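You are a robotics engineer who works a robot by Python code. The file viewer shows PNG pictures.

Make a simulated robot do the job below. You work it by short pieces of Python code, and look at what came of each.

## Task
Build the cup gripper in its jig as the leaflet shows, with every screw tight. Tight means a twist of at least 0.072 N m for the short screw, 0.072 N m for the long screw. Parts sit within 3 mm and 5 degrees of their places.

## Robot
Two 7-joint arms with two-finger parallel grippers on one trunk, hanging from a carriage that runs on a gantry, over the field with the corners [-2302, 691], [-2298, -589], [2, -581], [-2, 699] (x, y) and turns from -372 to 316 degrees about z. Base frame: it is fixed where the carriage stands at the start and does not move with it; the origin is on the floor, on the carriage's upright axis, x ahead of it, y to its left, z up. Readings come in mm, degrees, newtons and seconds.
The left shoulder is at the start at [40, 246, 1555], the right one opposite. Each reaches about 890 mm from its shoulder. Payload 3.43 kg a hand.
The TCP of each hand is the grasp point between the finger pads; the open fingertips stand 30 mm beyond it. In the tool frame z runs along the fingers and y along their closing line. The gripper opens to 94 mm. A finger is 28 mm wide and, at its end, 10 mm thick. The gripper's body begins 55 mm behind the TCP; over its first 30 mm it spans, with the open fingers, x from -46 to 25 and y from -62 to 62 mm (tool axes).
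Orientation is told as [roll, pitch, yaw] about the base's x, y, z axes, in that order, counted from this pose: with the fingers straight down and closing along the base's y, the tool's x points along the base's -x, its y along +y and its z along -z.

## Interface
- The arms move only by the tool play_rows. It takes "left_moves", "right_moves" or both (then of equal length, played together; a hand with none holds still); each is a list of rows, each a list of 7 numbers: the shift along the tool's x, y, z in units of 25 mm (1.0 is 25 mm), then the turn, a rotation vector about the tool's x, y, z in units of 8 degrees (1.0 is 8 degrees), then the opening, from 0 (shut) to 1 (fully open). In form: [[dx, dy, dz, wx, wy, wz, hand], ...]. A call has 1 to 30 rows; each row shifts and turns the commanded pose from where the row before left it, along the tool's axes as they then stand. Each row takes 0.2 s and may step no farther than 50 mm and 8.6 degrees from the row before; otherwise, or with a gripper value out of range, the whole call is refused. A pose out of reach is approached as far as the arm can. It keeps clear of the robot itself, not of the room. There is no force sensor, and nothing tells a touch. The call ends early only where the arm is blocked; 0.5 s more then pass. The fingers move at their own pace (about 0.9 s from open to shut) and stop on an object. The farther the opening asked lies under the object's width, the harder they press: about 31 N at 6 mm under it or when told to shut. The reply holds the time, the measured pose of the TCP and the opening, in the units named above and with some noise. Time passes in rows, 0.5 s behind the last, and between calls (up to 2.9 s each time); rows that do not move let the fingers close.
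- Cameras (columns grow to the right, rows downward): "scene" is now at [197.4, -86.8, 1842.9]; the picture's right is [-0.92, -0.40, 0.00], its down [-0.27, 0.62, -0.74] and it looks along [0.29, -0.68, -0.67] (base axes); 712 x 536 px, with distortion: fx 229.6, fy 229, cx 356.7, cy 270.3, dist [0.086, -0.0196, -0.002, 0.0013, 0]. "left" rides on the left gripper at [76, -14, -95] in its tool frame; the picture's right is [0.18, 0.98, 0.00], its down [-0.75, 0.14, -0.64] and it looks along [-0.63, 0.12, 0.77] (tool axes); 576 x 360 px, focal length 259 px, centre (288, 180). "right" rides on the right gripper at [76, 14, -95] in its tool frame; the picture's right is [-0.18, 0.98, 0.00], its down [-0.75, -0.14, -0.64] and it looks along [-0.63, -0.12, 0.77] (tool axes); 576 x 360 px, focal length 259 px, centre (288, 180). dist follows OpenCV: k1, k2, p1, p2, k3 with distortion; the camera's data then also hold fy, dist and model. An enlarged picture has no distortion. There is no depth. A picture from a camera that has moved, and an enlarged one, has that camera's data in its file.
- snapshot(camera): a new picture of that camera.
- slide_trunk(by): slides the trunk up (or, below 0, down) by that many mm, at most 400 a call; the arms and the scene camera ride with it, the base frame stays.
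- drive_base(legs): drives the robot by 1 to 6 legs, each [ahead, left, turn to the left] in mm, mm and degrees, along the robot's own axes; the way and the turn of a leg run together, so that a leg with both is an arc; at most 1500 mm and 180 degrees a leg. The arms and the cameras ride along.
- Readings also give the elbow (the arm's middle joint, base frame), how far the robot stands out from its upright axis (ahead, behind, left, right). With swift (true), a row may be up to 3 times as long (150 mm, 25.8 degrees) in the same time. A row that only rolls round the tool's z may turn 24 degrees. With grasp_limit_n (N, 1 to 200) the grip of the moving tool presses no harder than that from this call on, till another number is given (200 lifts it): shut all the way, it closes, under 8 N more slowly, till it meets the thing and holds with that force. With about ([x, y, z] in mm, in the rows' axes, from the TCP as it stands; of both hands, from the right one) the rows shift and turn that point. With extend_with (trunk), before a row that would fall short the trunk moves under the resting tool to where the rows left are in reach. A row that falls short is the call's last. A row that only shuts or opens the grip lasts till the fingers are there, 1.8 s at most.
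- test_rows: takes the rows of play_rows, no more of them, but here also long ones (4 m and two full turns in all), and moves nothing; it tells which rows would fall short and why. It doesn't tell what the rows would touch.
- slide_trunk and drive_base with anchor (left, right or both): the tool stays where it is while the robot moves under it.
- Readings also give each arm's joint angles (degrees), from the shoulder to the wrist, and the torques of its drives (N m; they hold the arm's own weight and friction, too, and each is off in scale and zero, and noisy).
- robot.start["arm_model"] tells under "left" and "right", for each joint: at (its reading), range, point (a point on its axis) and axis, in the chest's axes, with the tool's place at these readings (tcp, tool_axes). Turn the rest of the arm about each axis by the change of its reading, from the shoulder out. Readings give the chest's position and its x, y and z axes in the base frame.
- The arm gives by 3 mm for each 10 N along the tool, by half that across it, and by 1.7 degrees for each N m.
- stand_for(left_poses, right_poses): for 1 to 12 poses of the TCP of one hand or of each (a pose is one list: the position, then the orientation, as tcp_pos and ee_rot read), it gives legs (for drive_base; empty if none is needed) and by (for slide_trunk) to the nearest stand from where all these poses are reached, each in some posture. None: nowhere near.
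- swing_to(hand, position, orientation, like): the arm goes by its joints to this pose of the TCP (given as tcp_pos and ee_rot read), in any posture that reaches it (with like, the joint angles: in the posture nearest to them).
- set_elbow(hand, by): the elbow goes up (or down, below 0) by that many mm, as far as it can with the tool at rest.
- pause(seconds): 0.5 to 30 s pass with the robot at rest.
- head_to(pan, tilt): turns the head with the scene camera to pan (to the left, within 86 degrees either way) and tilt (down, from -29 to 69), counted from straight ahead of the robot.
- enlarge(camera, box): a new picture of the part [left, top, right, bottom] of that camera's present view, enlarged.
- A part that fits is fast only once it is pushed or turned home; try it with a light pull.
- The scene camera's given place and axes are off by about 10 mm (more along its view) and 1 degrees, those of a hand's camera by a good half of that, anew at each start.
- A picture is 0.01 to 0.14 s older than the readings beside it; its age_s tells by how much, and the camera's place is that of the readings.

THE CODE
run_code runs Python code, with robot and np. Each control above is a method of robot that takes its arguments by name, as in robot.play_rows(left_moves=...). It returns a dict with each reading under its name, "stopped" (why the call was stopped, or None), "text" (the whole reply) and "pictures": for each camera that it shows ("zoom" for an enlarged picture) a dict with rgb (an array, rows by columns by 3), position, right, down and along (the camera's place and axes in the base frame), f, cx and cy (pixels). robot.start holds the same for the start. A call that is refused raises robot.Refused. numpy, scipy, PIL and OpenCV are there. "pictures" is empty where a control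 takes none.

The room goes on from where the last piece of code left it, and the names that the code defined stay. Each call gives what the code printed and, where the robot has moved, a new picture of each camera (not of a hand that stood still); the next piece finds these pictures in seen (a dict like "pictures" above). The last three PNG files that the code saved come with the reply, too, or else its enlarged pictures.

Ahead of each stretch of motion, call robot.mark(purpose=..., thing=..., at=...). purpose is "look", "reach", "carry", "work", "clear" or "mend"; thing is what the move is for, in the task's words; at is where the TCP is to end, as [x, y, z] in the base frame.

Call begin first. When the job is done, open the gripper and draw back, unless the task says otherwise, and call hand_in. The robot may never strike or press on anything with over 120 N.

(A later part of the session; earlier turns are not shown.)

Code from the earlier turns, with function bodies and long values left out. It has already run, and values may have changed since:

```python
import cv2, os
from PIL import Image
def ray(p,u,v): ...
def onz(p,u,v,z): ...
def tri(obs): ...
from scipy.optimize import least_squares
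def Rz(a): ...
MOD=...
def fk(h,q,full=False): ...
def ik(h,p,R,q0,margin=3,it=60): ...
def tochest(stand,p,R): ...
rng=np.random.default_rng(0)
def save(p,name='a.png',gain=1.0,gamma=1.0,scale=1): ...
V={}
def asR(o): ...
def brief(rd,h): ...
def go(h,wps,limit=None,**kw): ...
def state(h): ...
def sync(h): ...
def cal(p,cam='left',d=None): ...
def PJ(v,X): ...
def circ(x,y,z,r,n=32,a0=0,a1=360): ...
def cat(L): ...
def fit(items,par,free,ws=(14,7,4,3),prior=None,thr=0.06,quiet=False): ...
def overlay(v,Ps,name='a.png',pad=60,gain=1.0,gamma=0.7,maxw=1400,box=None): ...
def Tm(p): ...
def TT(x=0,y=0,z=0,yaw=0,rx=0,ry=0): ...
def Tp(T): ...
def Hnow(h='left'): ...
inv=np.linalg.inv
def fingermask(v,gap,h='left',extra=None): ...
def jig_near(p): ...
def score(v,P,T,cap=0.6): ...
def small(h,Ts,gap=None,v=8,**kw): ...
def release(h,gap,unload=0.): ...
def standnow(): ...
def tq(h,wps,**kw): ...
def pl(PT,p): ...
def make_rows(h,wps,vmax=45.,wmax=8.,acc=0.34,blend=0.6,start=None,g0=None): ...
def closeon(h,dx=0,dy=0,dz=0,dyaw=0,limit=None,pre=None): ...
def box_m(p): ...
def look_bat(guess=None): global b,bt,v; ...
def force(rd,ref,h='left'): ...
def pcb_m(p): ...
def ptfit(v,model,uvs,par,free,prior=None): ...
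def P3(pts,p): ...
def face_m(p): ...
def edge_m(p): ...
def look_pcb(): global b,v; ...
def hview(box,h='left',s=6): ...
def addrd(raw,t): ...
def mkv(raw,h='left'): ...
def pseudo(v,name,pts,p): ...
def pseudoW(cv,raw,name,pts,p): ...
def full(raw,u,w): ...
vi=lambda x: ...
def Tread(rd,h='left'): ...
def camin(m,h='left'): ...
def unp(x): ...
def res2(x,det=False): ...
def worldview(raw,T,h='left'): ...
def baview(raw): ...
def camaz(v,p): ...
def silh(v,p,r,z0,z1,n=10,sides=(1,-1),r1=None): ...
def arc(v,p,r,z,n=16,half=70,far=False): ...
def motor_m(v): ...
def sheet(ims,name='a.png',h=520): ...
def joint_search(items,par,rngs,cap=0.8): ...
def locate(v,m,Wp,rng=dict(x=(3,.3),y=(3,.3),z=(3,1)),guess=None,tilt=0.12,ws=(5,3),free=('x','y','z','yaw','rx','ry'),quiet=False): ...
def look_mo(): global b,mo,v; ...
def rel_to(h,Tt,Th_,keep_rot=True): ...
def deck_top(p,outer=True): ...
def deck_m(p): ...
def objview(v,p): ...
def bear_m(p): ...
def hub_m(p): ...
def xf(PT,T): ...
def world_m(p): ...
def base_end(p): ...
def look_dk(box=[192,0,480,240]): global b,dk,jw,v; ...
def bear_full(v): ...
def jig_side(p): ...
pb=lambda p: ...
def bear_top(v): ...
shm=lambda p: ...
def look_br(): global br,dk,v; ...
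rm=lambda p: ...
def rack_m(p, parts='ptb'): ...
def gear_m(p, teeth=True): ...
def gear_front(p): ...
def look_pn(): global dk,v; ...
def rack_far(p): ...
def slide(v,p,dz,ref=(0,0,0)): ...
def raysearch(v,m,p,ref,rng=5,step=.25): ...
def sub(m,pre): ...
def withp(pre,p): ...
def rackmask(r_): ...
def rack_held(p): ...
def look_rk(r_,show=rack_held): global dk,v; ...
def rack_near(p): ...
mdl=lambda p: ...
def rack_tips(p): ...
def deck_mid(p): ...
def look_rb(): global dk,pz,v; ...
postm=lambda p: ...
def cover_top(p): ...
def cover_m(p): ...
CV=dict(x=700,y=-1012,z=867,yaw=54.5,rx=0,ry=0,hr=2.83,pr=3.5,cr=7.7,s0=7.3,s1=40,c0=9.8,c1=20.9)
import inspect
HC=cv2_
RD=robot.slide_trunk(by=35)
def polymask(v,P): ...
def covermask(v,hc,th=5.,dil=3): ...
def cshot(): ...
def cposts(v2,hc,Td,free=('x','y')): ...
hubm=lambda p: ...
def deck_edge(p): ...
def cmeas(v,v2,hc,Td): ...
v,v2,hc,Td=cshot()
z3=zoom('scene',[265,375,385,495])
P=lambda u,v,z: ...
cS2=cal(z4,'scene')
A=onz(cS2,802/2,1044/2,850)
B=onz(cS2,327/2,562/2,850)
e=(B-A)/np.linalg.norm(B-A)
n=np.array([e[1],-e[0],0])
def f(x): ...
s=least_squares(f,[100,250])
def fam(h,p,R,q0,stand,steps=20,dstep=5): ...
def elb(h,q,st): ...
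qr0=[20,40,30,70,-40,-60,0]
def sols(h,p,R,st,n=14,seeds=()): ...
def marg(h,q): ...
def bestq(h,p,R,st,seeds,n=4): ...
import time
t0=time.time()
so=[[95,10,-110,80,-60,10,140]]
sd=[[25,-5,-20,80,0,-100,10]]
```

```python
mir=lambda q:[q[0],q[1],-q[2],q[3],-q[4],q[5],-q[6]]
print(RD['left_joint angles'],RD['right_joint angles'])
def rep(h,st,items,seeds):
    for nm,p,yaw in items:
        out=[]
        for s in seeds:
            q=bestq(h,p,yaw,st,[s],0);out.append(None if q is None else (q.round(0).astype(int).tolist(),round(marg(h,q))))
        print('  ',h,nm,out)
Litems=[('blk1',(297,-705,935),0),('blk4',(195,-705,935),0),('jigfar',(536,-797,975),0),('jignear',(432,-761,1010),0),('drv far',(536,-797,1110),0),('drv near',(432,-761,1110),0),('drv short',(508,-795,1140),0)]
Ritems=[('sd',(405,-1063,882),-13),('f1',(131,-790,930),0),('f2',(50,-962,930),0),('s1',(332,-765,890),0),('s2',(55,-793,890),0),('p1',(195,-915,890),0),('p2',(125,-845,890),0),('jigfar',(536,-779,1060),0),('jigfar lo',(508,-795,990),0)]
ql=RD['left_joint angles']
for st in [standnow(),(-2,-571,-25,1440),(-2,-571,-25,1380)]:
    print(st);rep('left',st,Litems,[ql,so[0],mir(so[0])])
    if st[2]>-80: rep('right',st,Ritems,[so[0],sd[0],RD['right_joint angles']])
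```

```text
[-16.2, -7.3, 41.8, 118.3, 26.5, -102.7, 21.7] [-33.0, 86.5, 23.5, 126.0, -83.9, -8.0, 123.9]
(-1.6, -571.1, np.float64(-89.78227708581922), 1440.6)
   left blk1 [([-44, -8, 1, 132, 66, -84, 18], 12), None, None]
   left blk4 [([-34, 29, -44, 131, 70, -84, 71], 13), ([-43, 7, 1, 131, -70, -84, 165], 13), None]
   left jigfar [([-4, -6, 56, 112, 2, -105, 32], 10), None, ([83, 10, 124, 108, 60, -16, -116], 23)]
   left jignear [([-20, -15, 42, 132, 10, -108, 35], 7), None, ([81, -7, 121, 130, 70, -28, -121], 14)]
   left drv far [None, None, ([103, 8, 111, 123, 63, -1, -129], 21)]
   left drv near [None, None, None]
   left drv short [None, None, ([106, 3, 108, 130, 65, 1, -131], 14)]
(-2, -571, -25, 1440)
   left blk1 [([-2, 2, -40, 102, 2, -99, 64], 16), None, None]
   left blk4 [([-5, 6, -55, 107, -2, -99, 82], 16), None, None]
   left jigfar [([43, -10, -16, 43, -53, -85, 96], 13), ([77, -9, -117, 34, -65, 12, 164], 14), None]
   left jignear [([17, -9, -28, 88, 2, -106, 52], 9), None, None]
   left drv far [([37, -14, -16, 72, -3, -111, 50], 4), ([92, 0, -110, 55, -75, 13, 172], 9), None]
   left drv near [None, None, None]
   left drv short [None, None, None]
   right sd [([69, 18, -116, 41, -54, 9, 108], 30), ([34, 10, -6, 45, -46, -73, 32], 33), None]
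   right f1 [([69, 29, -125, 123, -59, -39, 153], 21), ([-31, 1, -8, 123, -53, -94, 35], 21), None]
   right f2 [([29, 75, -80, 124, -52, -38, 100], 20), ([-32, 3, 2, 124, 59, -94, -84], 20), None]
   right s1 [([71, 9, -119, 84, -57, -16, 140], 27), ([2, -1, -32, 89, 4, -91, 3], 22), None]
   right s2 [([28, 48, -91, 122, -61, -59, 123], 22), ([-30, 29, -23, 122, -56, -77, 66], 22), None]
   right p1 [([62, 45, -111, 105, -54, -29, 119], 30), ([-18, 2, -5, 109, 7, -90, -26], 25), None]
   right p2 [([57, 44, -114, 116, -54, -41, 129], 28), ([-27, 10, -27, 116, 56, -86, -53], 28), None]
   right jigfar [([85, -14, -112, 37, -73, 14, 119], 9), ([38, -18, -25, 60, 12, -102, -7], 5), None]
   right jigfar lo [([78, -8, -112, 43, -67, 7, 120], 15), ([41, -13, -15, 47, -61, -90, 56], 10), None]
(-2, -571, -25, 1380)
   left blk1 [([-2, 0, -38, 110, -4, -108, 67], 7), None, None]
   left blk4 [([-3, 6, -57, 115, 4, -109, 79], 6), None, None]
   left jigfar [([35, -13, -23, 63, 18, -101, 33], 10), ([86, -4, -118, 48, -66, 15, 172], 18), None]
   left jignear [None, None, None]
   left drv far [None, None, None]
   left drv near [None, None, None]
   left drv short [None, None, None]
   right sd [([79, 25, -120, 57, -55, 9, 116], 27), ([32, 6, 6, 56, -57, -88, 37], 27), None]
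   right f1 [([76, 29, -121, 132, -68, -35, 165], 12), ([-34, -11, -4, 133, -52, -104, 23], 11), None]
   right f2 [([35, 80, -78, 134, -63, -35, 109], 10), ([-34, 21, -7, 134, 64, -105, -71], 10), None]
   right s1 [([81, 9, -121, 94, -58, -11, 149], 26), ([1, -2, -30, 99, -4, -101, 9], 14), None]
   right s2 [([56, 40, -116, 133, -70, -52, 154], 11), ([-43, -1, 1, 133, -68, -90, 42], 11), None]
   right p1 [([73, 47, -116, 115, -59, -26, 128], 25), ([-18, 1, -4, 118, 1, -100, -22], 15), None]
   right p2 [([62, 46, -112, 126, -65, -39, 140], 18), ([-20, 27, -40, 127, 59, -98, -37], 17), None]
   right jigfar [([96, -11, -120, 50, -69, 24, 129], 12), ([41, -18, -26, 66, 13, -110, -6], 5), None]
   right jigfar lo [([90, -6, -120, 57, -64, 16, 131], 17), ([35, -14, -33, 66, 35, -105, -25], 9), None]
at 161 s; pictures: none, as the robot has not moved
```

```python
cS3=cal(z3,'scene')
for uv in [(353,303),(408,398),(466,497),(526,603)]: print([onz(cS3,uv[0]/2,uv[1]/2,z).round(1).tolist() for z in (890,910)])
print({k:(type(x).__name__, x['rgb'].shape, np.round(x['position'])) for k,x in V.items()})
for n in ['w1','w4','w5','w7','w8','w10','w11']:
    x=globals()[n];print(n,x['rgb'].shape,x['position'].round(0),PJ(x,np.array([[297,-705,900.],[195,-705,900]])).round(0).tolist())
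for k,x in V.items():
    try: print(k,PJ(x,np.array([[297,-705,900.],[195,-705,900]])).round(0).tolist())
    except Exception as e: print(k,e)
save(V['l14'],'a.png',scale=1)
```

```text
[[307.4, -698.7, 890.0], [301.7, -700.7, 910.0]]
[[272.9, -698.9, 890.0], [268.1, -701.0, 910.0]]
[[238.5, -699.4, 890.0], [234.5, -701.4, 910.0]]
[[203.8, -699.3, 890.0], [200.7, -701.4, 910.0]]
{'l1': ('dict', (1080, 1728, 3), array([ -70., -713., 1281.])), 'r1': ('dict', (1080, 1728, 3), array([-426., -559., 1294.])), 'l2': ('dict', (1080, 1728, 3), array([ -74., -954., 1249.])), 'r2': ('dict', (1080, 1728, 3), array([-428., -800., 1294.])), 'l3': ('dict', (1080, 1728, 3), array([ -75., -954., 1166.])), 'l4': ('dict', (1440, 3456, 3), array([ 334., -820., 1069.])), 'l5': ('dict', (1440, 3456, 3), array([ 673., -822., 1075.])), 'l6': ('dict', (1440, 3456, 3), array([ 909., -682., 1041.])), 'l7': ('dict', (1440, 3456, 3), array([ 402., -794., 1021.])), 'l8': ('dict', (1440, 3456, 3), array([ 409., -794., 1000.])), 'l9': ('dict', (1440, 1728, 3), array([ 504., -901., 1029.])), 'l10': ('dict', (1440, 2304, 3), array([ 648., -822., 1030.])), 'l11': ('dict', (1440, 2880, 3), array([ 395., -889., 1053.])), 'l12': ('dict', (720, 1152, 3), array([ 394., -888., 1011.])), 'l13': ('dict', (1440, 2304, 3), array([ 684., -927., 1034.])), 'l14': ('dict', (1440, 1152, 3), array([ 200., -844., 1023.])), 'rbheld': ('dict', (1080, 1152, 3), array([ 199., -847., 1002.])), 'racks': ('dict', (1440, 1152, 3), array([ 432., -806., 1074.])), 'cover': ('dict', (1440, 2304, 3), array([  665., -1085.,  1010.]))}
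w1 (1080, 1728, 3) [ -69. -712. 1283.] [[1699.0, 90.0], [1491.0, 34.0]]
w4 (1440, 3456, 3) [ 333. -818. 1070.] [[3825.0, -649.0], [10491.0, -8428.0]]
w5 (1440, 3456, 3) [ 672. -824. 1077.] [[3515.0, 1504.0], [3891.0, 1647.0]]
w7 (1440, 3456, 3) [ 400. -792. 1024.] [[5766.0, -4378.0], [-6707.0, 15723.0]]
w8 (1440, 3456, 3) [ 407. -792. 1002.] [[9906.0, -9226.0], [-2824.0, 8660.0]]
w10 (1440, 2304, 3) [ 647. -820. 1033.] [[-1658.0, 6062.0], [-776.0, 4859.0]]
w11 (1440, 2880, 3) [ 393. -886. 1056.] [[4861.0, -1652.0], [19291.0, -17443.0]]
l1 'R'
r1 'R'
l2 'R'
r2 'R'
l3 'R'
l4 'R'
l5 'R'
l6 'R'
l7 'R'
l8 'R'
l9 'R'
l10 'R'
l11 'R'
l12 'R'
l13 'R'
l14 'R'
rbheld 'R'
racks 'R'
cover 'R'
at 161 s; pictures: a.png
```

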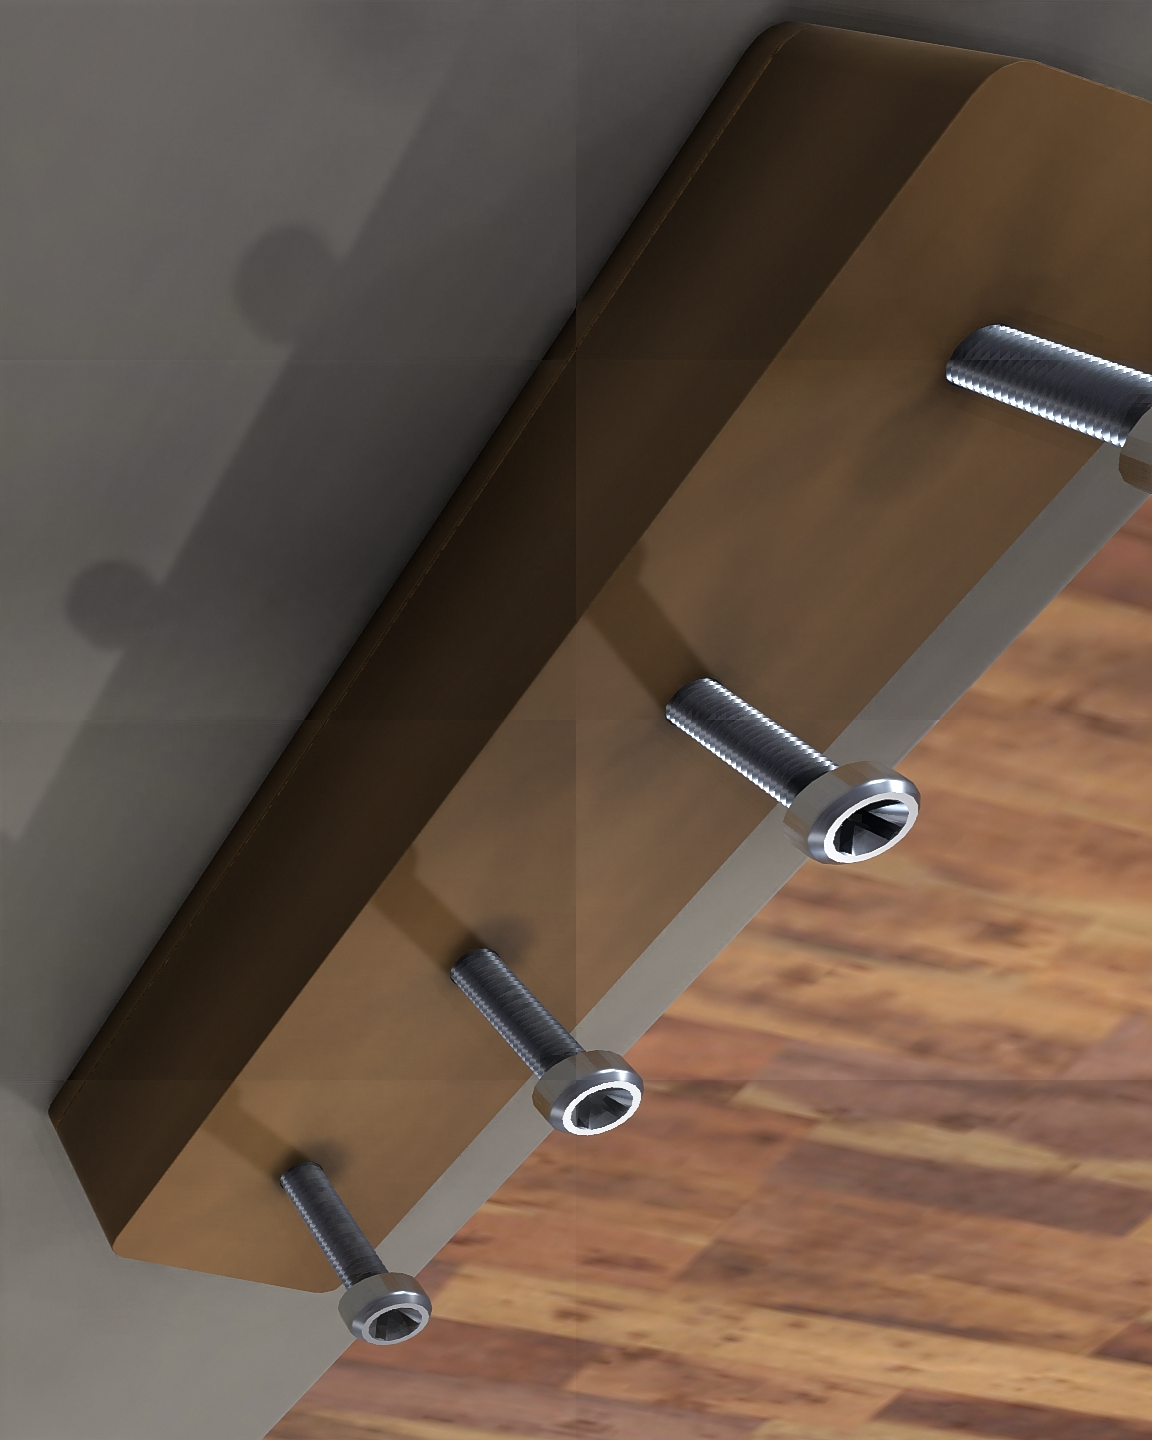

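```python
w14=cal(V['l14'],'left')
a=onz(w14,600,272,850);b=onz(w14,100,1030,850);print('bottom edge',a,b)
def onplane(v,u,w,p0,n):
    o,d=ray(v,u,w);return o+d*((p0-o)@n)/(d@n)
e=(b-a)/np.linalg.norm(b-a);n=np.array([e[1],-e[0],0])
for uv in [(900,196),(600,590),(200,1130)]: print('top edge',onplane(w14,*uv,a,n))
zt=np.mean([onplane(w14,*uv,a,n)[2] for uv in [(900,196),(600,590),(200,1130)]])
for base,top,sc in [((692,702),(870,830),(466,497)),((474,967),(602,1107),(408,398)),((302,1176),(395,1324),(353,303))]:
    B_=onz(w14,*base,zt);o,d=ray(w14,*top);t=((B_-o)[:2]@d[:2])/(d[:2]@d[:2]);print(B_.round(1),(o+d*t).round(1),'tri',tri([(w14,*top),(cS3,sc[0]/2,sc[1]/2)]))
print(onz(w14,980,358,zt))
```

```text
bottom edge [ 204.73 -716.8   850.  ] [ 305.45 -716.32  850.  ]
top edge [ 192.6  -716.86  878.24]
top edge [ 227.64 -716.69  877.73]
top edge [ 299.35 -716.35  878.27]
[ 235.3 -699.5  878.1] [ 235.4 -699.5  903.5] tri (array([ 235.31, -700.85,  904.67]), [0.27, 0.27])
[ 269.4 -699.3  878.1] [ 269.2 -699.2  903.2] tri (array([ 269.14, -700.26,  904.03]), [0.39, 0.39])
[ 303.3 -699.1  878.1] [ 303.4 -699.1  903.3] tri (array([ 303.15, -699.95,  903.92]), [0.29, 0.29])
[ 201.3  -699.33  878.08]
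at 161 s; pictures: none, as the robot has not moved
```

```python
LS=[np.array(p) for p in [(303.3,-699.1,903.4),(269.3,-699.3,903.4),(235.3,-699.5,903.4),(201.3,-699.4,903.4)]]
COVW=dict(HC,**Tp(v['Th']@Tm(hc)));print(COVW)
robot.mark(purpose='clear',thing='cover',at=[483.5,-778.7,1006])
release('left',66,unload=2.0)
RD=robot.slide_trunk(by=45); brief(RD,'left'); sync('left'); state('left')
v=hview([200,0,400,220]);v['mask']=fingermask(v,66)
c1=locate(v,cover_m,dict(CV,x=483.8,y=-779.0,z=935.5,yaw=0));print(Tp(v['Th']@Tm(c1)))
res=[]
for (px,py) in [(-25,15.9),(24.5,-14.8)]:
    g0=dict(Tp(Tm(c1)@TT(px,py,19.6)));g1=joint_search([(v,postm)],g0,dict(x=(2,.2),y=(2,.2)));g1=fit([(v,postm)],g1,['x','y'],ws=(5,3));res.append(g1);print(Tp(inv(Tm(c1))@Tm(g1)))
overlay(v,[cover_m(c1)]+[postm(r) for r in res],gain=1.5)
wps=[((385,-735,998),0,22,45),((312,-702,962),0,22,35),((303.3,-699.1,948),0,22,15)]
rows,poses=tq('left',wps)
```

```text
{'x': 484.8689534909005, 'y': -778.6384593418298, 'z': 935.4095643933247, 'yaw': -0.07477618868443671, 'rx': -0.40330658534241726, 'ry': 0.011407119517296593, 'hr': 2.825444210956474, 'pr': 3.4506949078865308, 'cr': 7.5659629556459285, 's0': 7.234502975810276, 's1': 40.593584003034174, 'c0': 9.69250016491996, 'c1': 21.215463613442303}
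t 161.4 left tcp [482.7, -778.2, 960.8] [-0.2, 0.0, -0.1] gap 66.1 q [-16.3, -7.2, 41.8, 118.3, 26.5, -102.7, 21.8] chestz 1440.6 stopped None
t 162.6 left tcp [482.4, -780.1, 1005.8] [-0.2, 0.0, -0.1] gap 66.1 q [-16.4, -7.0, 41.6, 118.3, 27.0, -102.7, 21.5] chestz 1485.2 stopped None
   cam-tcp [ 483.37 -778.99 1006.5 ] [-0.09 -0.09 -0.1 ] | cmd [ 483.37 -778.99 1006.5 ] [-0.09 -0.09 -0.1 ]
fit: n 185 of 224 inl 154 med 0.52 x=0.35(0.02) y=0.02(0.02) z=-70.37(0.08) yaw=0.10(0.03) rx=0.08(0.05) ry=0.09(0.04)
{'x': 483.8383935575735, 'y': -779.0860491295488, 'z': 936.1320566994002, 'rx': -0.009753801629693233, 'ry': -8.379420461519384e-05, 'yaw': -0.0010416155934529468}
fit: n 50 of 52 inl 49 med 0.36 x=-24.87(0.03) y=15.48(0.03)
{'x': -25.228796061574357, 'y': 15.531001064281764, 'z': 19.600177606666207, 'rx': -4.62300294448225e-18, 'ry': 2.5444437451708134e-14, 'yaw': 1.5550033410461806e-17}
fit: n 48 of 52 inl 47 med 0.44 x=23.85(0.04) y=-15.16(0.05)
{'x': 23.442942457736372, 'y': -15.192408529072537, 'z': 19.598912961034365, 'rx': -4.62300294448225e-18, 'ry': 2.5444437451708134e-14, 'yaw': 1.5550033410461806e-17}
8 left hand would fall short: row 5, 6, 7, 8 (row 5: the arm would meet the robot's body; short by 9.0 mm and 0.0 degrees; another posture of the arm reaches the last pose;
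at 163 s; pictures: scene, right, left, a.png
```

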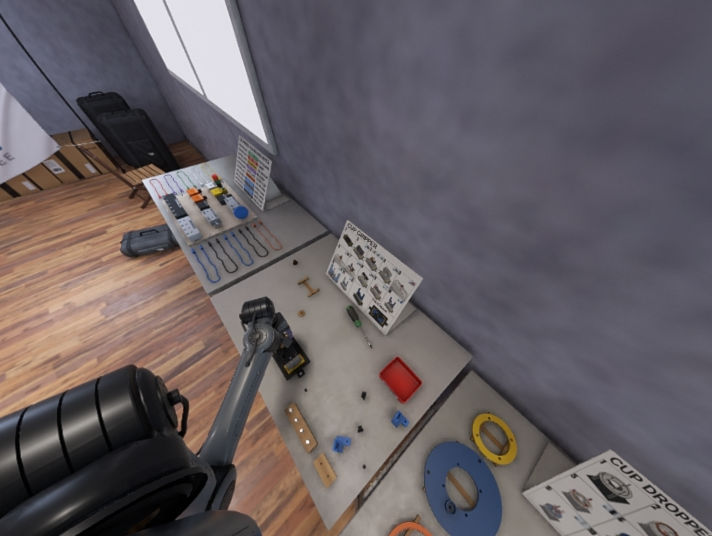

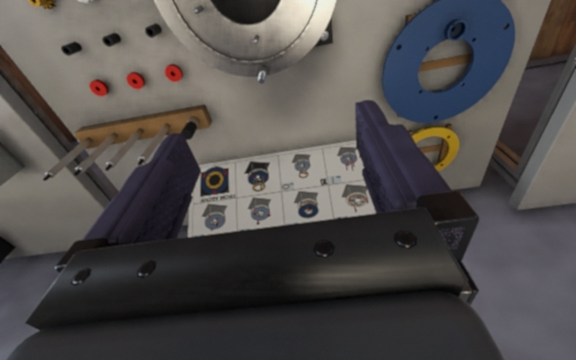

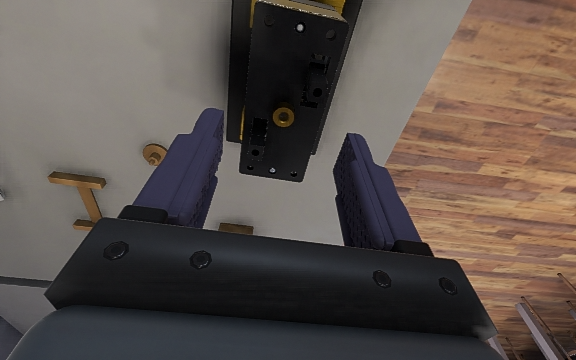

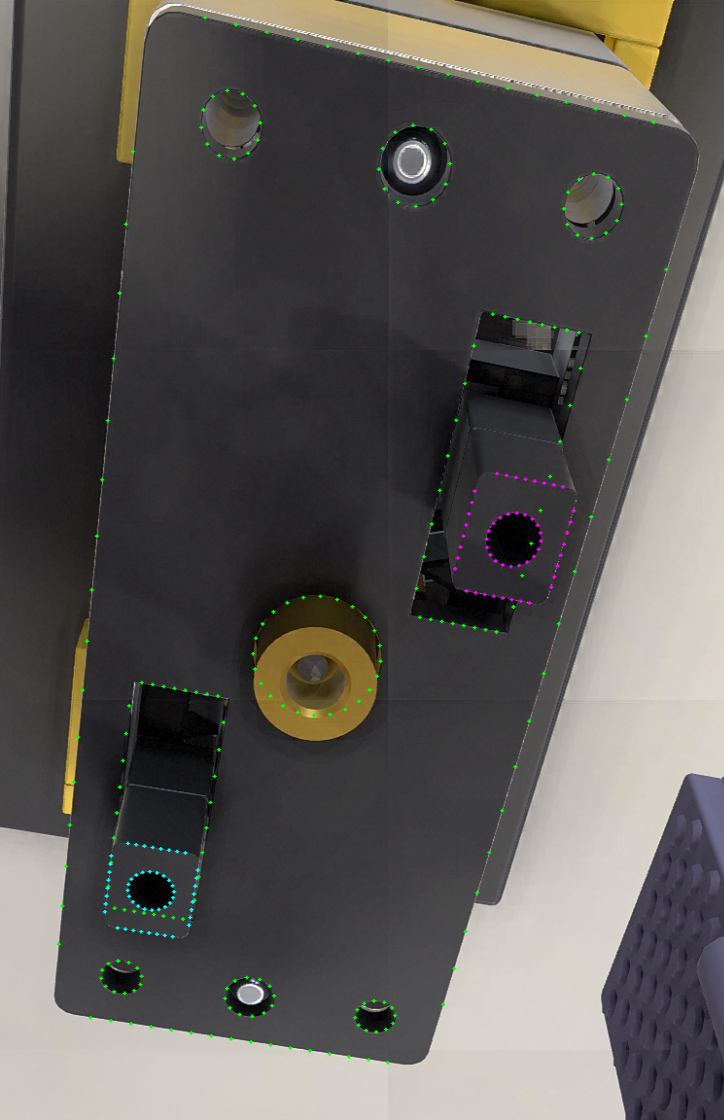

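```python
COVW=dict(CV,x=483.9,y=-779.0,z=935.8,yaw=0,rx=0,ry=0)
def bestfree(h,p,st,seed):
    best=None
    for yaw in (0,90,180,-90):
        q=bestq(h,p,yaw,st,[seed[:6]+[0]],0)
        if q is not None and (best is None or marg(h,q)>marg(h,best[0])): best=(q,yaw)
    return None if best is None else (best[0].round(0).astype(int).tolist(),best[1],round(marg(h,best[0])))
for hd in (-28,-25,-22):
  for cz in (1420,1485):
    st=(-2,-571,hd,cz);print(st)
    for nm,p in [('drv far',(536,-797,1110)),('drv near',(432,-797,1110)),('drv sh',(508,-795,1140)),('far',(536,-797,975)),('blk4',(201,-699,925))]:
        print('   L',nm,bestfree('left',p,st,so[0]),bestfree('left',p,st,sd[0]))
    for nm,p in [('pad far',(536,-779,1060)),('post far',(515,-790,990)),('sd',(405,-1063,882))]:
        print('   R',nm,bestfree('right',p,st,so[0]))
```

```text
(-2, -571, -28, 1420)
   L drv far ([102, 3, -123, 67, -64, 24, -87], 90, 20) None
   L drv near ([107, 3, -123, 88, -58, 18, -157], 0, 24) None
   L drv sh ([108, 4, -125, 76, -62, 25, -79], 90, 22) None
   L far ([84, -1, -122, 50, -61, 15, 84], -90, 22) ([43, -8, -9, 46, -67, -90, -72], 180, 15)
   L blk4 ([75, -2, -122, 106, -64, -23, -45], 90, 20) ([-7, 8, -52, 111, -1, -100, 172], 90, 15)
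   R pad far ([91, -19, -126, 38, -66, 28, 35], 90, 4)
   R post far ([62, -15, -45, 24, -76, -57, 81], 0, 8)
   R sd ([71, 15, -116, 39, -56, 11, -86], 180, 28)
(-2, -571, -28, 1485)
   L drv far ([94, 2, -124, 61, -61, 19, 1], 180, 23) ([33, -11, -16, 72, -2, -107, 49], 0, 8)
   L drv near ([97, 3, -121, 82, -60, 11, 109], -90, 24) ([21, -11, -26, 89, -1, -113, 57], 0, 2)
   L drv sh ([100, 3, -124, 72, -60, 19, -171], 0, 23) ([31, -11, -19, 80, 2, -113, 48], 0, 2)
   L far ([59, -5, -55, 21, -66, -43, 35], -90, 18) ([50, -4, -34, 30, -61, -63, -68], 180, 19)
   L blk4 ([64, 0, -122, 95, -60, -29, -57], 90, 23) ([-6, 8, -52, 100, -3, -90, -97], 180, 25)
   R pad far None
   R post far None
   R sd ([61, 0, -145, 13, -38, 36, 18], 90, 2)
(-2, -571, -25, 1420)
   L drv far ([102, -2, -125, 62, -63, 26, -88], 90, 21) None
   L drv near ([105, 0, -120, 84, -61, 18, -70], 90, 23) None
   L drv sh ([108, -1, -125, 72, -61, 28, -81], 90, 22) None
   L far ([80, -7, -116, 40, -66, 12, -104], 90, 16) ([50, -9, -19, 37, -69, -80, -67], 180, 14)
   L blk4 ([75, -4, -122, 105, -63, -22, -47], 90, 19) ([-5, 7, -54, 109, 0, -100, 79], 0, 15)
   R pad far ([88, -12, -113, 41, -73, 16, 121], 0, 11)
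   R post far ([81, -9, -113, 43, -68, 9, 31], 90, 14)
   R sd ([73, 21, -118, 47, -54, 9, -172], -90, 29)
(-2, -571, -25, 1485)
   L drv far ([92, -3, -123, 55, -63, 20, -93], 90, 20) ([35, -13, -20, 68, 5, -105, -47], -90, 10)
   L drv near ([96, -1, -120, 79, -61, 11, -164], 0, 22) ([23, -13, -28, 86, -1, -112, 56], 0, 3)
   L drv sh ([98, -1, -123, 67, -62, 20, -84], 90, 22) ([33, -14, -20, 77, 0, -112, 139], 90, 3)
   L far ([74, -15, -138, 27, -52, 28, -6], 180, 8) ([50, -8, -30, 28, -51, -68, 10], -90, 15)
   L blk4 ([63, -1, -120, 93, -62, -29, -150], 0, 22) ([-5, 7, -53, 99, -4, -90, -98], 180, 25)
   R pad far ([83, -17, -128, 35, -62, 25, 36], 90, 6)
   R post far ([76, -16, -131, 32, -57, 22, 35], 90, 7)
   R sd ([63, 8, -126, 21, -47, 22, 6], 90, 19)
(-2, -571, -22, 1420)
   L drv far ([99, -7, -121, 55, -68, 25, -94], 90, 16) ([40, -17, -18, 69, -2, -112, -42], -90, 3)
   L drv near ([104, -4, -119, 80, -62, 19, -163], 0, 19) None
   L drv sh ([105, -4, -121, 66, -66, 26, -86], 90, 18) None
   L far ([81, -14, -127, 35, -61, 22, -11], 180, 9) ([56, -11, -31, 27, -68, -69, -65], 180, 12)
   L blk4 ([73, -5, -120, 103, -66, -23, 129], -90, 18) ([-4, 6, -55, 108, 0, -100, 78], 0, 15)
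   R pad far ([92, -7, -120, 52, -67, 20, -140], -90, 16)
   R post far ([84, -4, -118, 52, -64, 12, 38], 90, 19)
   R sd ([72, 27, -114, 52, -55, 5, -172], -90, 29)
(-2, -571, -22, 1485)
   L drv far ([89, -9, -119, 46, -67, 19, -99], 90, 14) ([38, -15, -26, 62, 21, -104, 121], 90, 8)
   L drv near ([93, -4, -116, 74, -66, 10, 101], -90, 18) ([24, -15, -30, 83, -1, -111, 56], 0, 4)
   L drv sh ([95, -5, -119, 61, -66, 19, -90], 90, 18) ([34, -16, -22, 73, 1, -110, 138], 90, 5)
   L far None ([49, -12, -27, 26, -40, -71, -2], -90, 11)
   L blk4 ([62, -3, -120, 92, -63, -29, 27], 180, 20) ([-4, 6, -56, 98, 3, -90, -105], 180, 25)
   R pad far ([80, -10, -110, 37, -71, 8, -62], 180, 13)
   R post far ([53, -7, -43, 30, -68, -58, 77], 0, 16)
   R sd ([63, 17, -117, 31, -49, 13, -86], 180, 29)
at 163 s; pictures: none, as the robot has not moved
```

```python
robot.mark(purpose='reach',thing='long screw',at=[303.3,-699.1,927])
RD=robot.drive_base(legs=[[0,0,63.7]],anchor='left');print(RD['text']);sync('left');sync('right');state('left');state('right')
RD=robot.head_to(pan=-18,tilt=62);print(RD['head pan, tilt'])
wps=[((385,-735,998),0,22,45),((312,-702,962),0,22,35),((303.3,-699.1,948),0,22,15)]
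rows,poses=tq('left',wps)
```

```text
time_s: 171.6
left_tcp_pos: [477.5, -791.4, 1005.5]
left_ee_rot: [0.2, -0.1, -1.3]
left_finger_gap: 66.1
left_joint angles: [23.3, -10.0, -24.8, 70.4, 10.8, -95.9, 42.2]
left_joint torques: [20.68, -7.45, 0.25, 9.76, -0.32, 0.08, 0.13]
left_elbow: [255.7, -504.4, 1189.8]
right_tcp_pos: [62.0, -1103.2, 1161.2]
right_ee_rot: [0.0, 0.0, -27.5]
right_finger_gap: 94.2
right_joint angles: [-33.1, 86.5, 23.6, 126.0, -84.0, -8.0, 123.9]
right_joint torques: [7.9, 12.68, 7.34, 1.44, -0.14, -0.11, -0.11]
right_elbow: [-221.3, -1117.9, 1460.3]
trunk travel left (down, up): [-638.0, 143.0]
robot x, y, heading: [-1.1, -567.3, -27.8]
stands out: [575.0, 94.0, 313.0, 657.0]
chest position: [-0.9, -570.6, 1485.3]
chest axes: [[0.8862, -0.4633, 0.0001], [0.4633, 0.8862, 0.0], [0.0, 0.0, 1.0]]
head pan, tilt: [49.9, 51.9]
   cam-tcp [ 478.12 -792.36 1005.29] [ 0.13  0.03 -1.2 ] | cmd [ 478.12 -792.36 1005.29] [ 0.13  0.03 -1.2 ]
   cam-tcp [   61.22 -1102.83  1160.58] [ -0.06   0.03 -27.54] | cmd [   61.22 -1102.83  1160.58] [ -0.06   0.03 -27.54]
[-18.0, 61.9]
9 every row is in reach
at 173 s; pictures: scene, right, left
```

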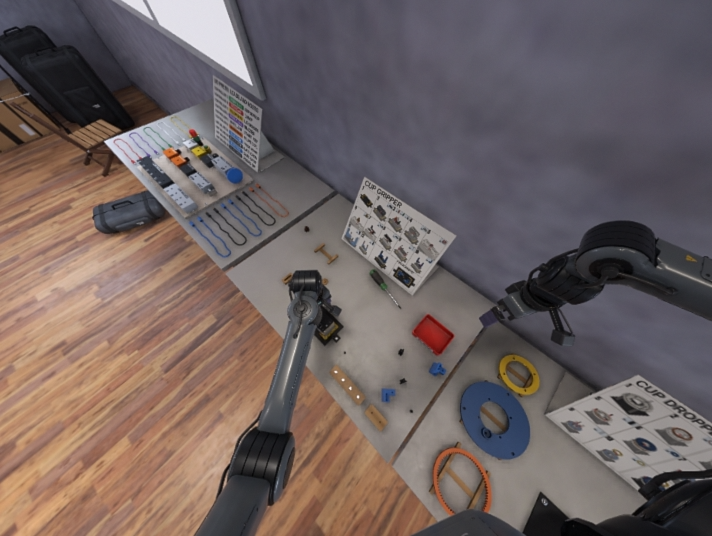

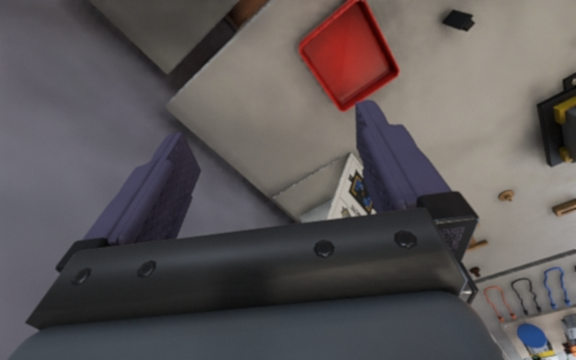

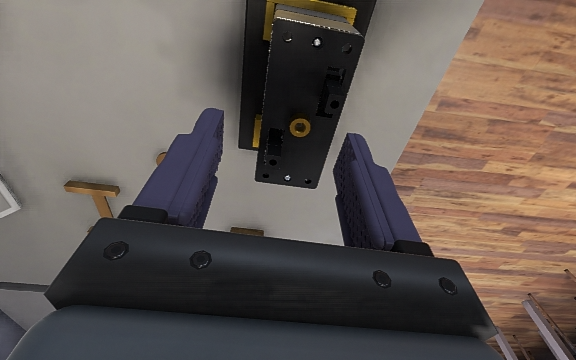

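```python
v=hview([220,0,400,220]);v['mask']=fingermask(v,66)
c1=locate(v,cover_m,COVW,rng=dict(x=(6,.4),y=(6,.4),z=(3,1)));print({k:round(x,2) for k,x in Tp(v['Th']@Tm(c1)).items()})
go('left',wps);state('left')
v=hview([190,0,400,240]);va=v
def head_m(v):
    def m(p):
        L=[circ(0,0,0,p['r1'],24),circ(0,0,0,p['r2'],24)]
        return pl(cat(L),p)
    return m
Ti=inv(v['Th'])
overlay(v,[pl(circ(0,0,0,4.8,24),dict(Tp(Ti@TT(*p)))) for p in LS[:2]],gain=1.0,pad=300)
```

```text
fit: n 178 of 224 inl 159 med 0.39 x=5.78(0.03) y=12.57(0.02) z=-70.41(0.08) yaw=1.17(0.03) rx=-0.40(0.17) ry=-0.03(0.04)
{'x': 484.03, 'y': -779.56, 'z': 934.8, 'rx': -0.27, 'ry': -0.0, 'yaw': -0.03}
t 175.6 left tcp [301.4, -697.1, 948.7] [0.1, -0.3, -0.2] gap 21.7 q [-3.0, 4.6, -41.9, 99.2, 16.9, -94.0, 52.6] chestz 1485.3 stopped None
   cam-tcp [ 304.28 -697.14  949.05] [ 0.03 -0.26 -0.21] | cmd [ 303.3 -699.1  948. ] [0. 0. 0.]
at 176 s; pictures: scene, left, a.png
```

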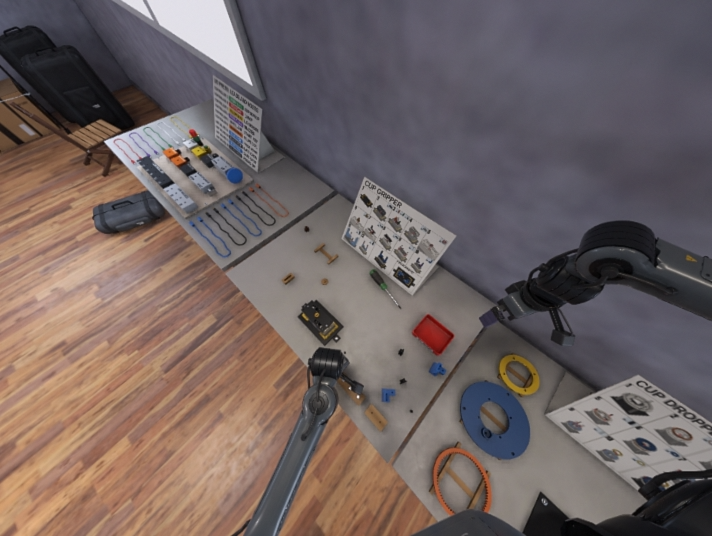

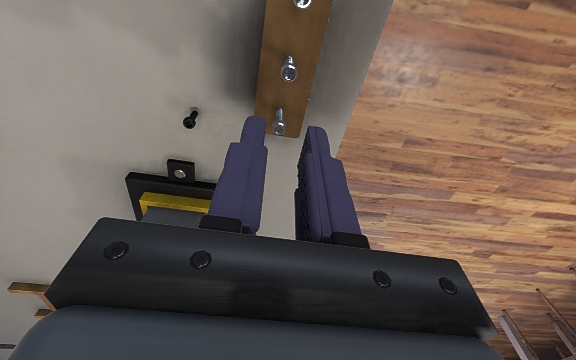

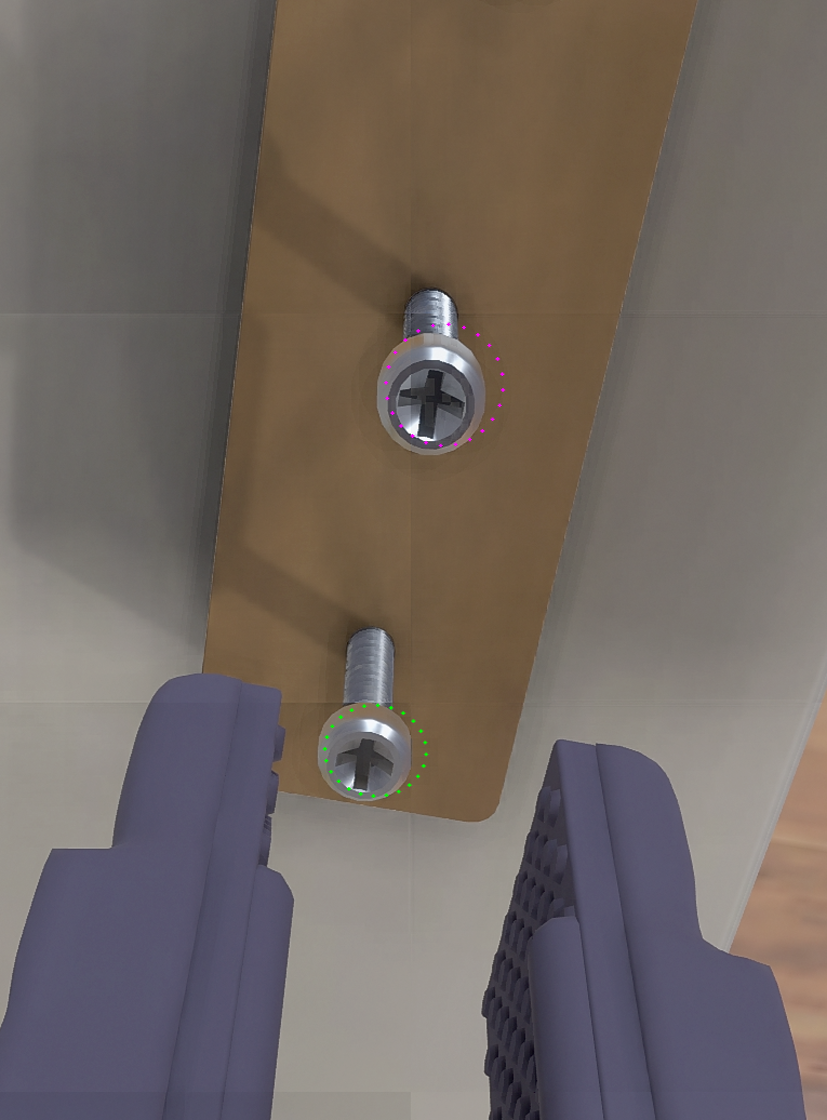

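```python
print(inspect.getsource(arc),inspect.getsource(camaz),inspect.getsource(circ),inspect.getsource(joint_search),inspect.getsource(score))
def crop(v,P,half=70,sc=6,models=(),gain=1.,gamma=.8):
    c=PJ(v,np.array([P],float))[0];x0,y0=int(c[0]-half),int(c[1]-half);H,Wd=v['rgb'].shape[:2]
    M=np.array([[sc,0,-x0*sc+(sc-1)/2],[0,sc,-y0*sc+(sc-1)/2]],np.float32)
    im=cv2.warpAffine(np.clip(255*(v['rgb']/255.*gain)**gamma,0,255).astype(np.uint8),M,(2*half*sc,2*half*sc),flags=cv2.INTER_CUBIC)
    for m,col in zip(models,[(0,255,0),(255,0,255),(0,255,255),(255,255,0),(255,0,0)]*3):
        for u,w in (PJ(v,m[0] if isinstance(m,tuple) else m)-[x0,y0])*sc-.5:
            if abs(u)<1e4 and abs(w)<1e4: cv2.circle(im,(int(u*16),int(w*16)),28,col,-1,cv2.LINE_AA,4)
    return im
SC=dict(R=4.3,rt=3.4,rf=2.9,ch=0.9,hh=3.6,rs=2.5)
def headm(v,top=True,shank=0):
    def m(p):
        az,d=camaz(v,p);L=[silh(v,p,p['R'],-p['ch'],-p['hh'],4),circ(0,0,-p['hh'],p['R'],14,az-75,az+75),circ(0,0,-p['ch'],p['R'],10,az+95,az+265)]
        if top:L+=[circ(0,0,0,p['rt'],24)]
        if shank:L+=[silh(v,p,p['rs'],-p['hh']-9,-p['hh']-shank,12)]
        return pl(cat(L),p)
    return m
g=dict(SC,**Tp(Ti@TT(269.3+.8,-699.3-1.2,903.4)))
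m=headm(v,shank=20)
g=joint_search([(v,m)],g,dict(x=(1.5,.15),y=(1.5,.15)))
g=fit([(v,m)],g,['x','y','R','rt','hh','rs','ch'],ws=(5,3))
Image.fromarray(crop(v,[g['x'],g['y'],g['z']-5],110,5,[m(g)])).save('a.png')
```

```text
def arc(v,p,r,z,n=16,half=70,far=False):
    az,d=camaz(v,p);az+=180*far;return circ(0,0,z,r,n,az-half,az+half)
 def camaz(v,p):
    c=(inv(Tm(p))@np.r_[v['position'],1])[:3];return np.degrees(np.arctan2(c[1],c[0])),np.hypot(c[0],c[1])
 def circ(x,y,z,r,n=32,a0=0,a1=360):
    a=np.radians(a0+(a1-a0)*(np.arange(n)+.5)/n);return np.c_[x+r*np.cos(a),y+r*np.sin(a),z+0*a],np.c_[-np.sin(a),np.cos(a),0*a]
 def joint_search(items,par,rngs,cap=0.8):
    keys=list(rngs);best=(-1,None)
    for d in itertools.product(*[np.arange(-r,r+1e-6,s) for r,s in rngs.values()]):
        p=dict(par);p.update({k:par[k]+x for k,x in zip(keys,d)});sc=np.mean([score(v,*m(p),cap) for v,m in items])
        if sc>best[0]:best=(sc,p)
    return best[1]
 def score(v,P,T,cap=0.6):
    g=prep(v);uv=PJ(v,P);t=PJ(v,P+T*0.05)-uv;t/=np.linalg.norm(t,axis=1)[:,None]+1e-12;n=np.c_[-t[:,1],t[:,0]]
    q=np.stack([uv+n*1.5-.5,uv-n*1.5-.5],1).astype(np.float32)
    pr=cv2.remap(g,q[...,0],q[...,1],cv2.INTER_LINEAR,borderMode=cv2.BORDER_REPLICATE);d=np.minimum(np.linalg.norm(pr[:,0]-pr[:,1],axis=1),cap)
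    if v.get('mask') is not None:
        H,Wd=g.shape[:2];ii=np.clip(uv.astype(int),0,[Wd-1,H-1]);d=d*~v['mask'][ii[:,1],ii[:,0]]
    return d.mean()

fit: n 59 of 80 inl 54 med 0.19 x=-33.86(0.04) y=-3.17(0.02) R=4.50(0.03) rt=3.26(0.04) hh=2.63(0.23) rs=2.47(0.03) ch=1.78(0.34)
at 176 s; pictures: a.png
```

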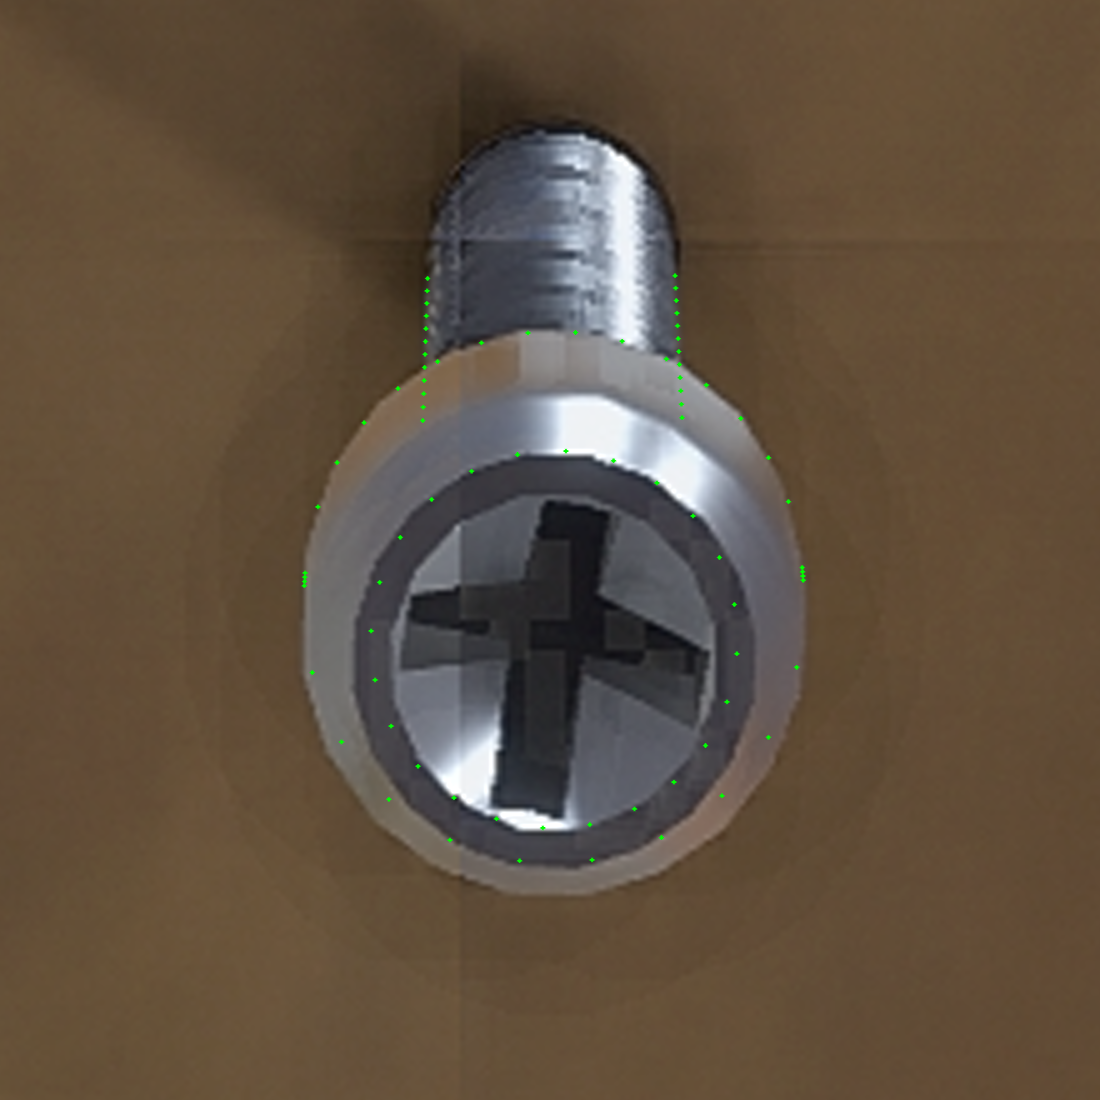

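```python
def headm(v,top=True,shank=0,fun=True):
    def m(p):
        az,d=camaz(v,p);L=[silh(v,p,p['R'],-p['ch'],-p['hh'],4),circ(0,0,-p['hh'],p['R'],14,az-75,az+75),circ(0,0,-p['ch'],p['R'],10,az+95,az+265)]
        if top:L+=[circ(0,0,0,p['rt'],24)]
        if fun:L+=[circ(0,0,0,p['rf'],20)]
        if shank:L+=[silh(v,p,p['rs'],-p['hh']-9,-p['hh']-shank,12)]
        return pl(cat(L),p)
    return m
m=headm(v,shank=20)
g.update(x=g['x']+.3,rt=3.58,rf=2.9,ch=.9,hh=4.2)
g=fit([(v,m)],g,['x','y','R','rt','rf','hh','rs','ch'],ws=(2.5,2))
SC={k:g[k] for k in SC};print(SC,Tp(v['Th']@Tm(g)))
g1=dict(g,x=g['x']+34,y=g['y']+.3);g1=joint_search([(v,m)],g1,dict(x=(1,.1),y=(1,.1)));g1=fit([(v,m)],g1,['x','y'],ws=(3,2));print(g1['z'],Tp(v['Th']@Tm(g1)))
sheet([crop(v,[g['x'],g['y'],g['z']-5],90,4,[m(g)]),crop(v,[g1['x'],g1['y'],g1['z']-5],90,4,[m(g1)])],h=700)
```

```text
fit: n 86 of 100 inl 86 med 0.10 x=-33.48(0.02) y=-3.10(0.01) R=4.52(0.03) rt=3.58(0.02) rf=2.90(0.02) hh=3.90(0.21) rs=2.48(0.03) ch=1.27(0.18)
{'R': 4.524732809159222, 'rt': 3.5844702530461117, 'rf': 2.9035141935248827, 'ch': 1.2670832916209211, 'hh': 3.896220370836036, 'rs': 2.4809827918178917} {'x': 270.9897667318165, 'y': -700.088986832405, 'z': 903.4042169290699, 'rx': -3.0480200062524678e-18, 'ry': 1.2722218725854067e-14, 'yaw': 5.310186544650191e-17}
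fit: n 79 of 100 inl 77 med 0.13 x=0.42(0.03) y=-2.80(0.02)
-45.49448480938236 {'x': 304.8948270060513, 'y': -699.9181093947255, 'z': 903.5572032188339, 'rx': -3.0480200062524678e-18, 'ry': 1.2722218725854067e-14, 'yaw': 5.310186544650191e-17}
at 176 s; pictures: a.png
```

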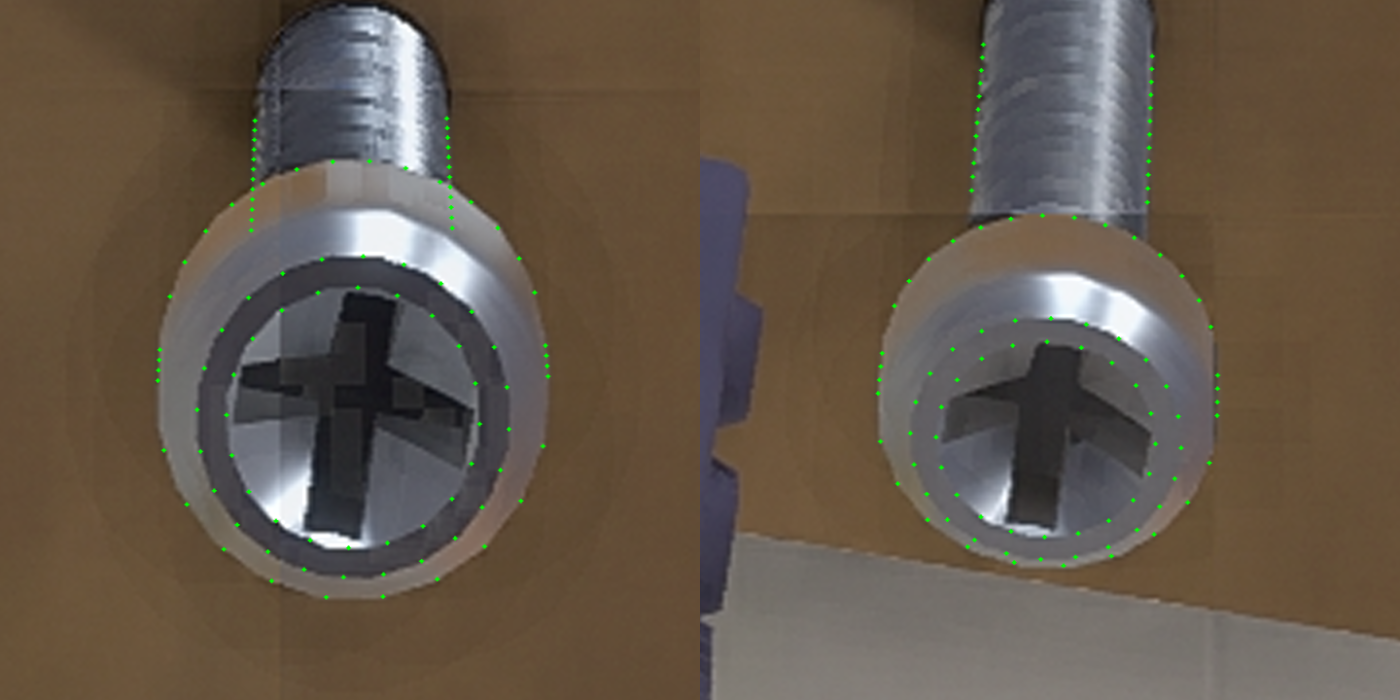

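```python
def seescrew(Wp,box=[240,60,336,180],gap=None,shank=20,r=2.5,h='left',show=True,z=None):
    v=hview(box,h)
    if gap: v['mask']=fingermask(v,gap)
    g=dict(SC,**Tp(inv(v['Th'])@TT(*Wp)));m=headm(v,shank=shank)
    if z is not None:g['z']=z
    g=joint_search([(v,m)],g,dict(x=(r,.2),y=(r,.2)));g=fit([(v,m)],g,['x','y'],ws=(3,2));print('   z %.2f'%g['z'],'world',(v['Th']@Tm(g))[:3,3].round(1))
    if show: Image.fromarray(crop(v,[g['x'],g['y'],g['z']-5],130,3,[m(g)])).save('a.png')
    return v,g
LS=[p+[1.4,-0.8,0] for p in LS]
small('left',[Hnow()@TT(0.3,-2.0,-10),Hnow()@TT(0.3,-2.2,-21.5)],gap=18,v=12);state('left')
v,g=seescrew(LS[0],box=[240,90,336,210],gap=18)
```

```text
t 176.8 left tcp [302.9, -700.3, 926.5] [0.1, -0.3, -0.2] gap 17.8 q [-3.3, 3.4, -41.0, 95.4, 16.6, -90.6, 51.9] chestz 1485.3 stopped None
   cam-tcp [ 303.66 -699.17  928.34] [-0.04 -0.19 -0.23] | cmd [ 303.6 -701.3  926.5] [0. 0. 0.]
fit: n 79 of 100 inl 77 med 0.20 x=0.51(0.03) y=-1.10(0.02)
   z -24.94 world [ 304.3 -700.3  903.4]
at 177 s; pictures: scene, left, a.png
```

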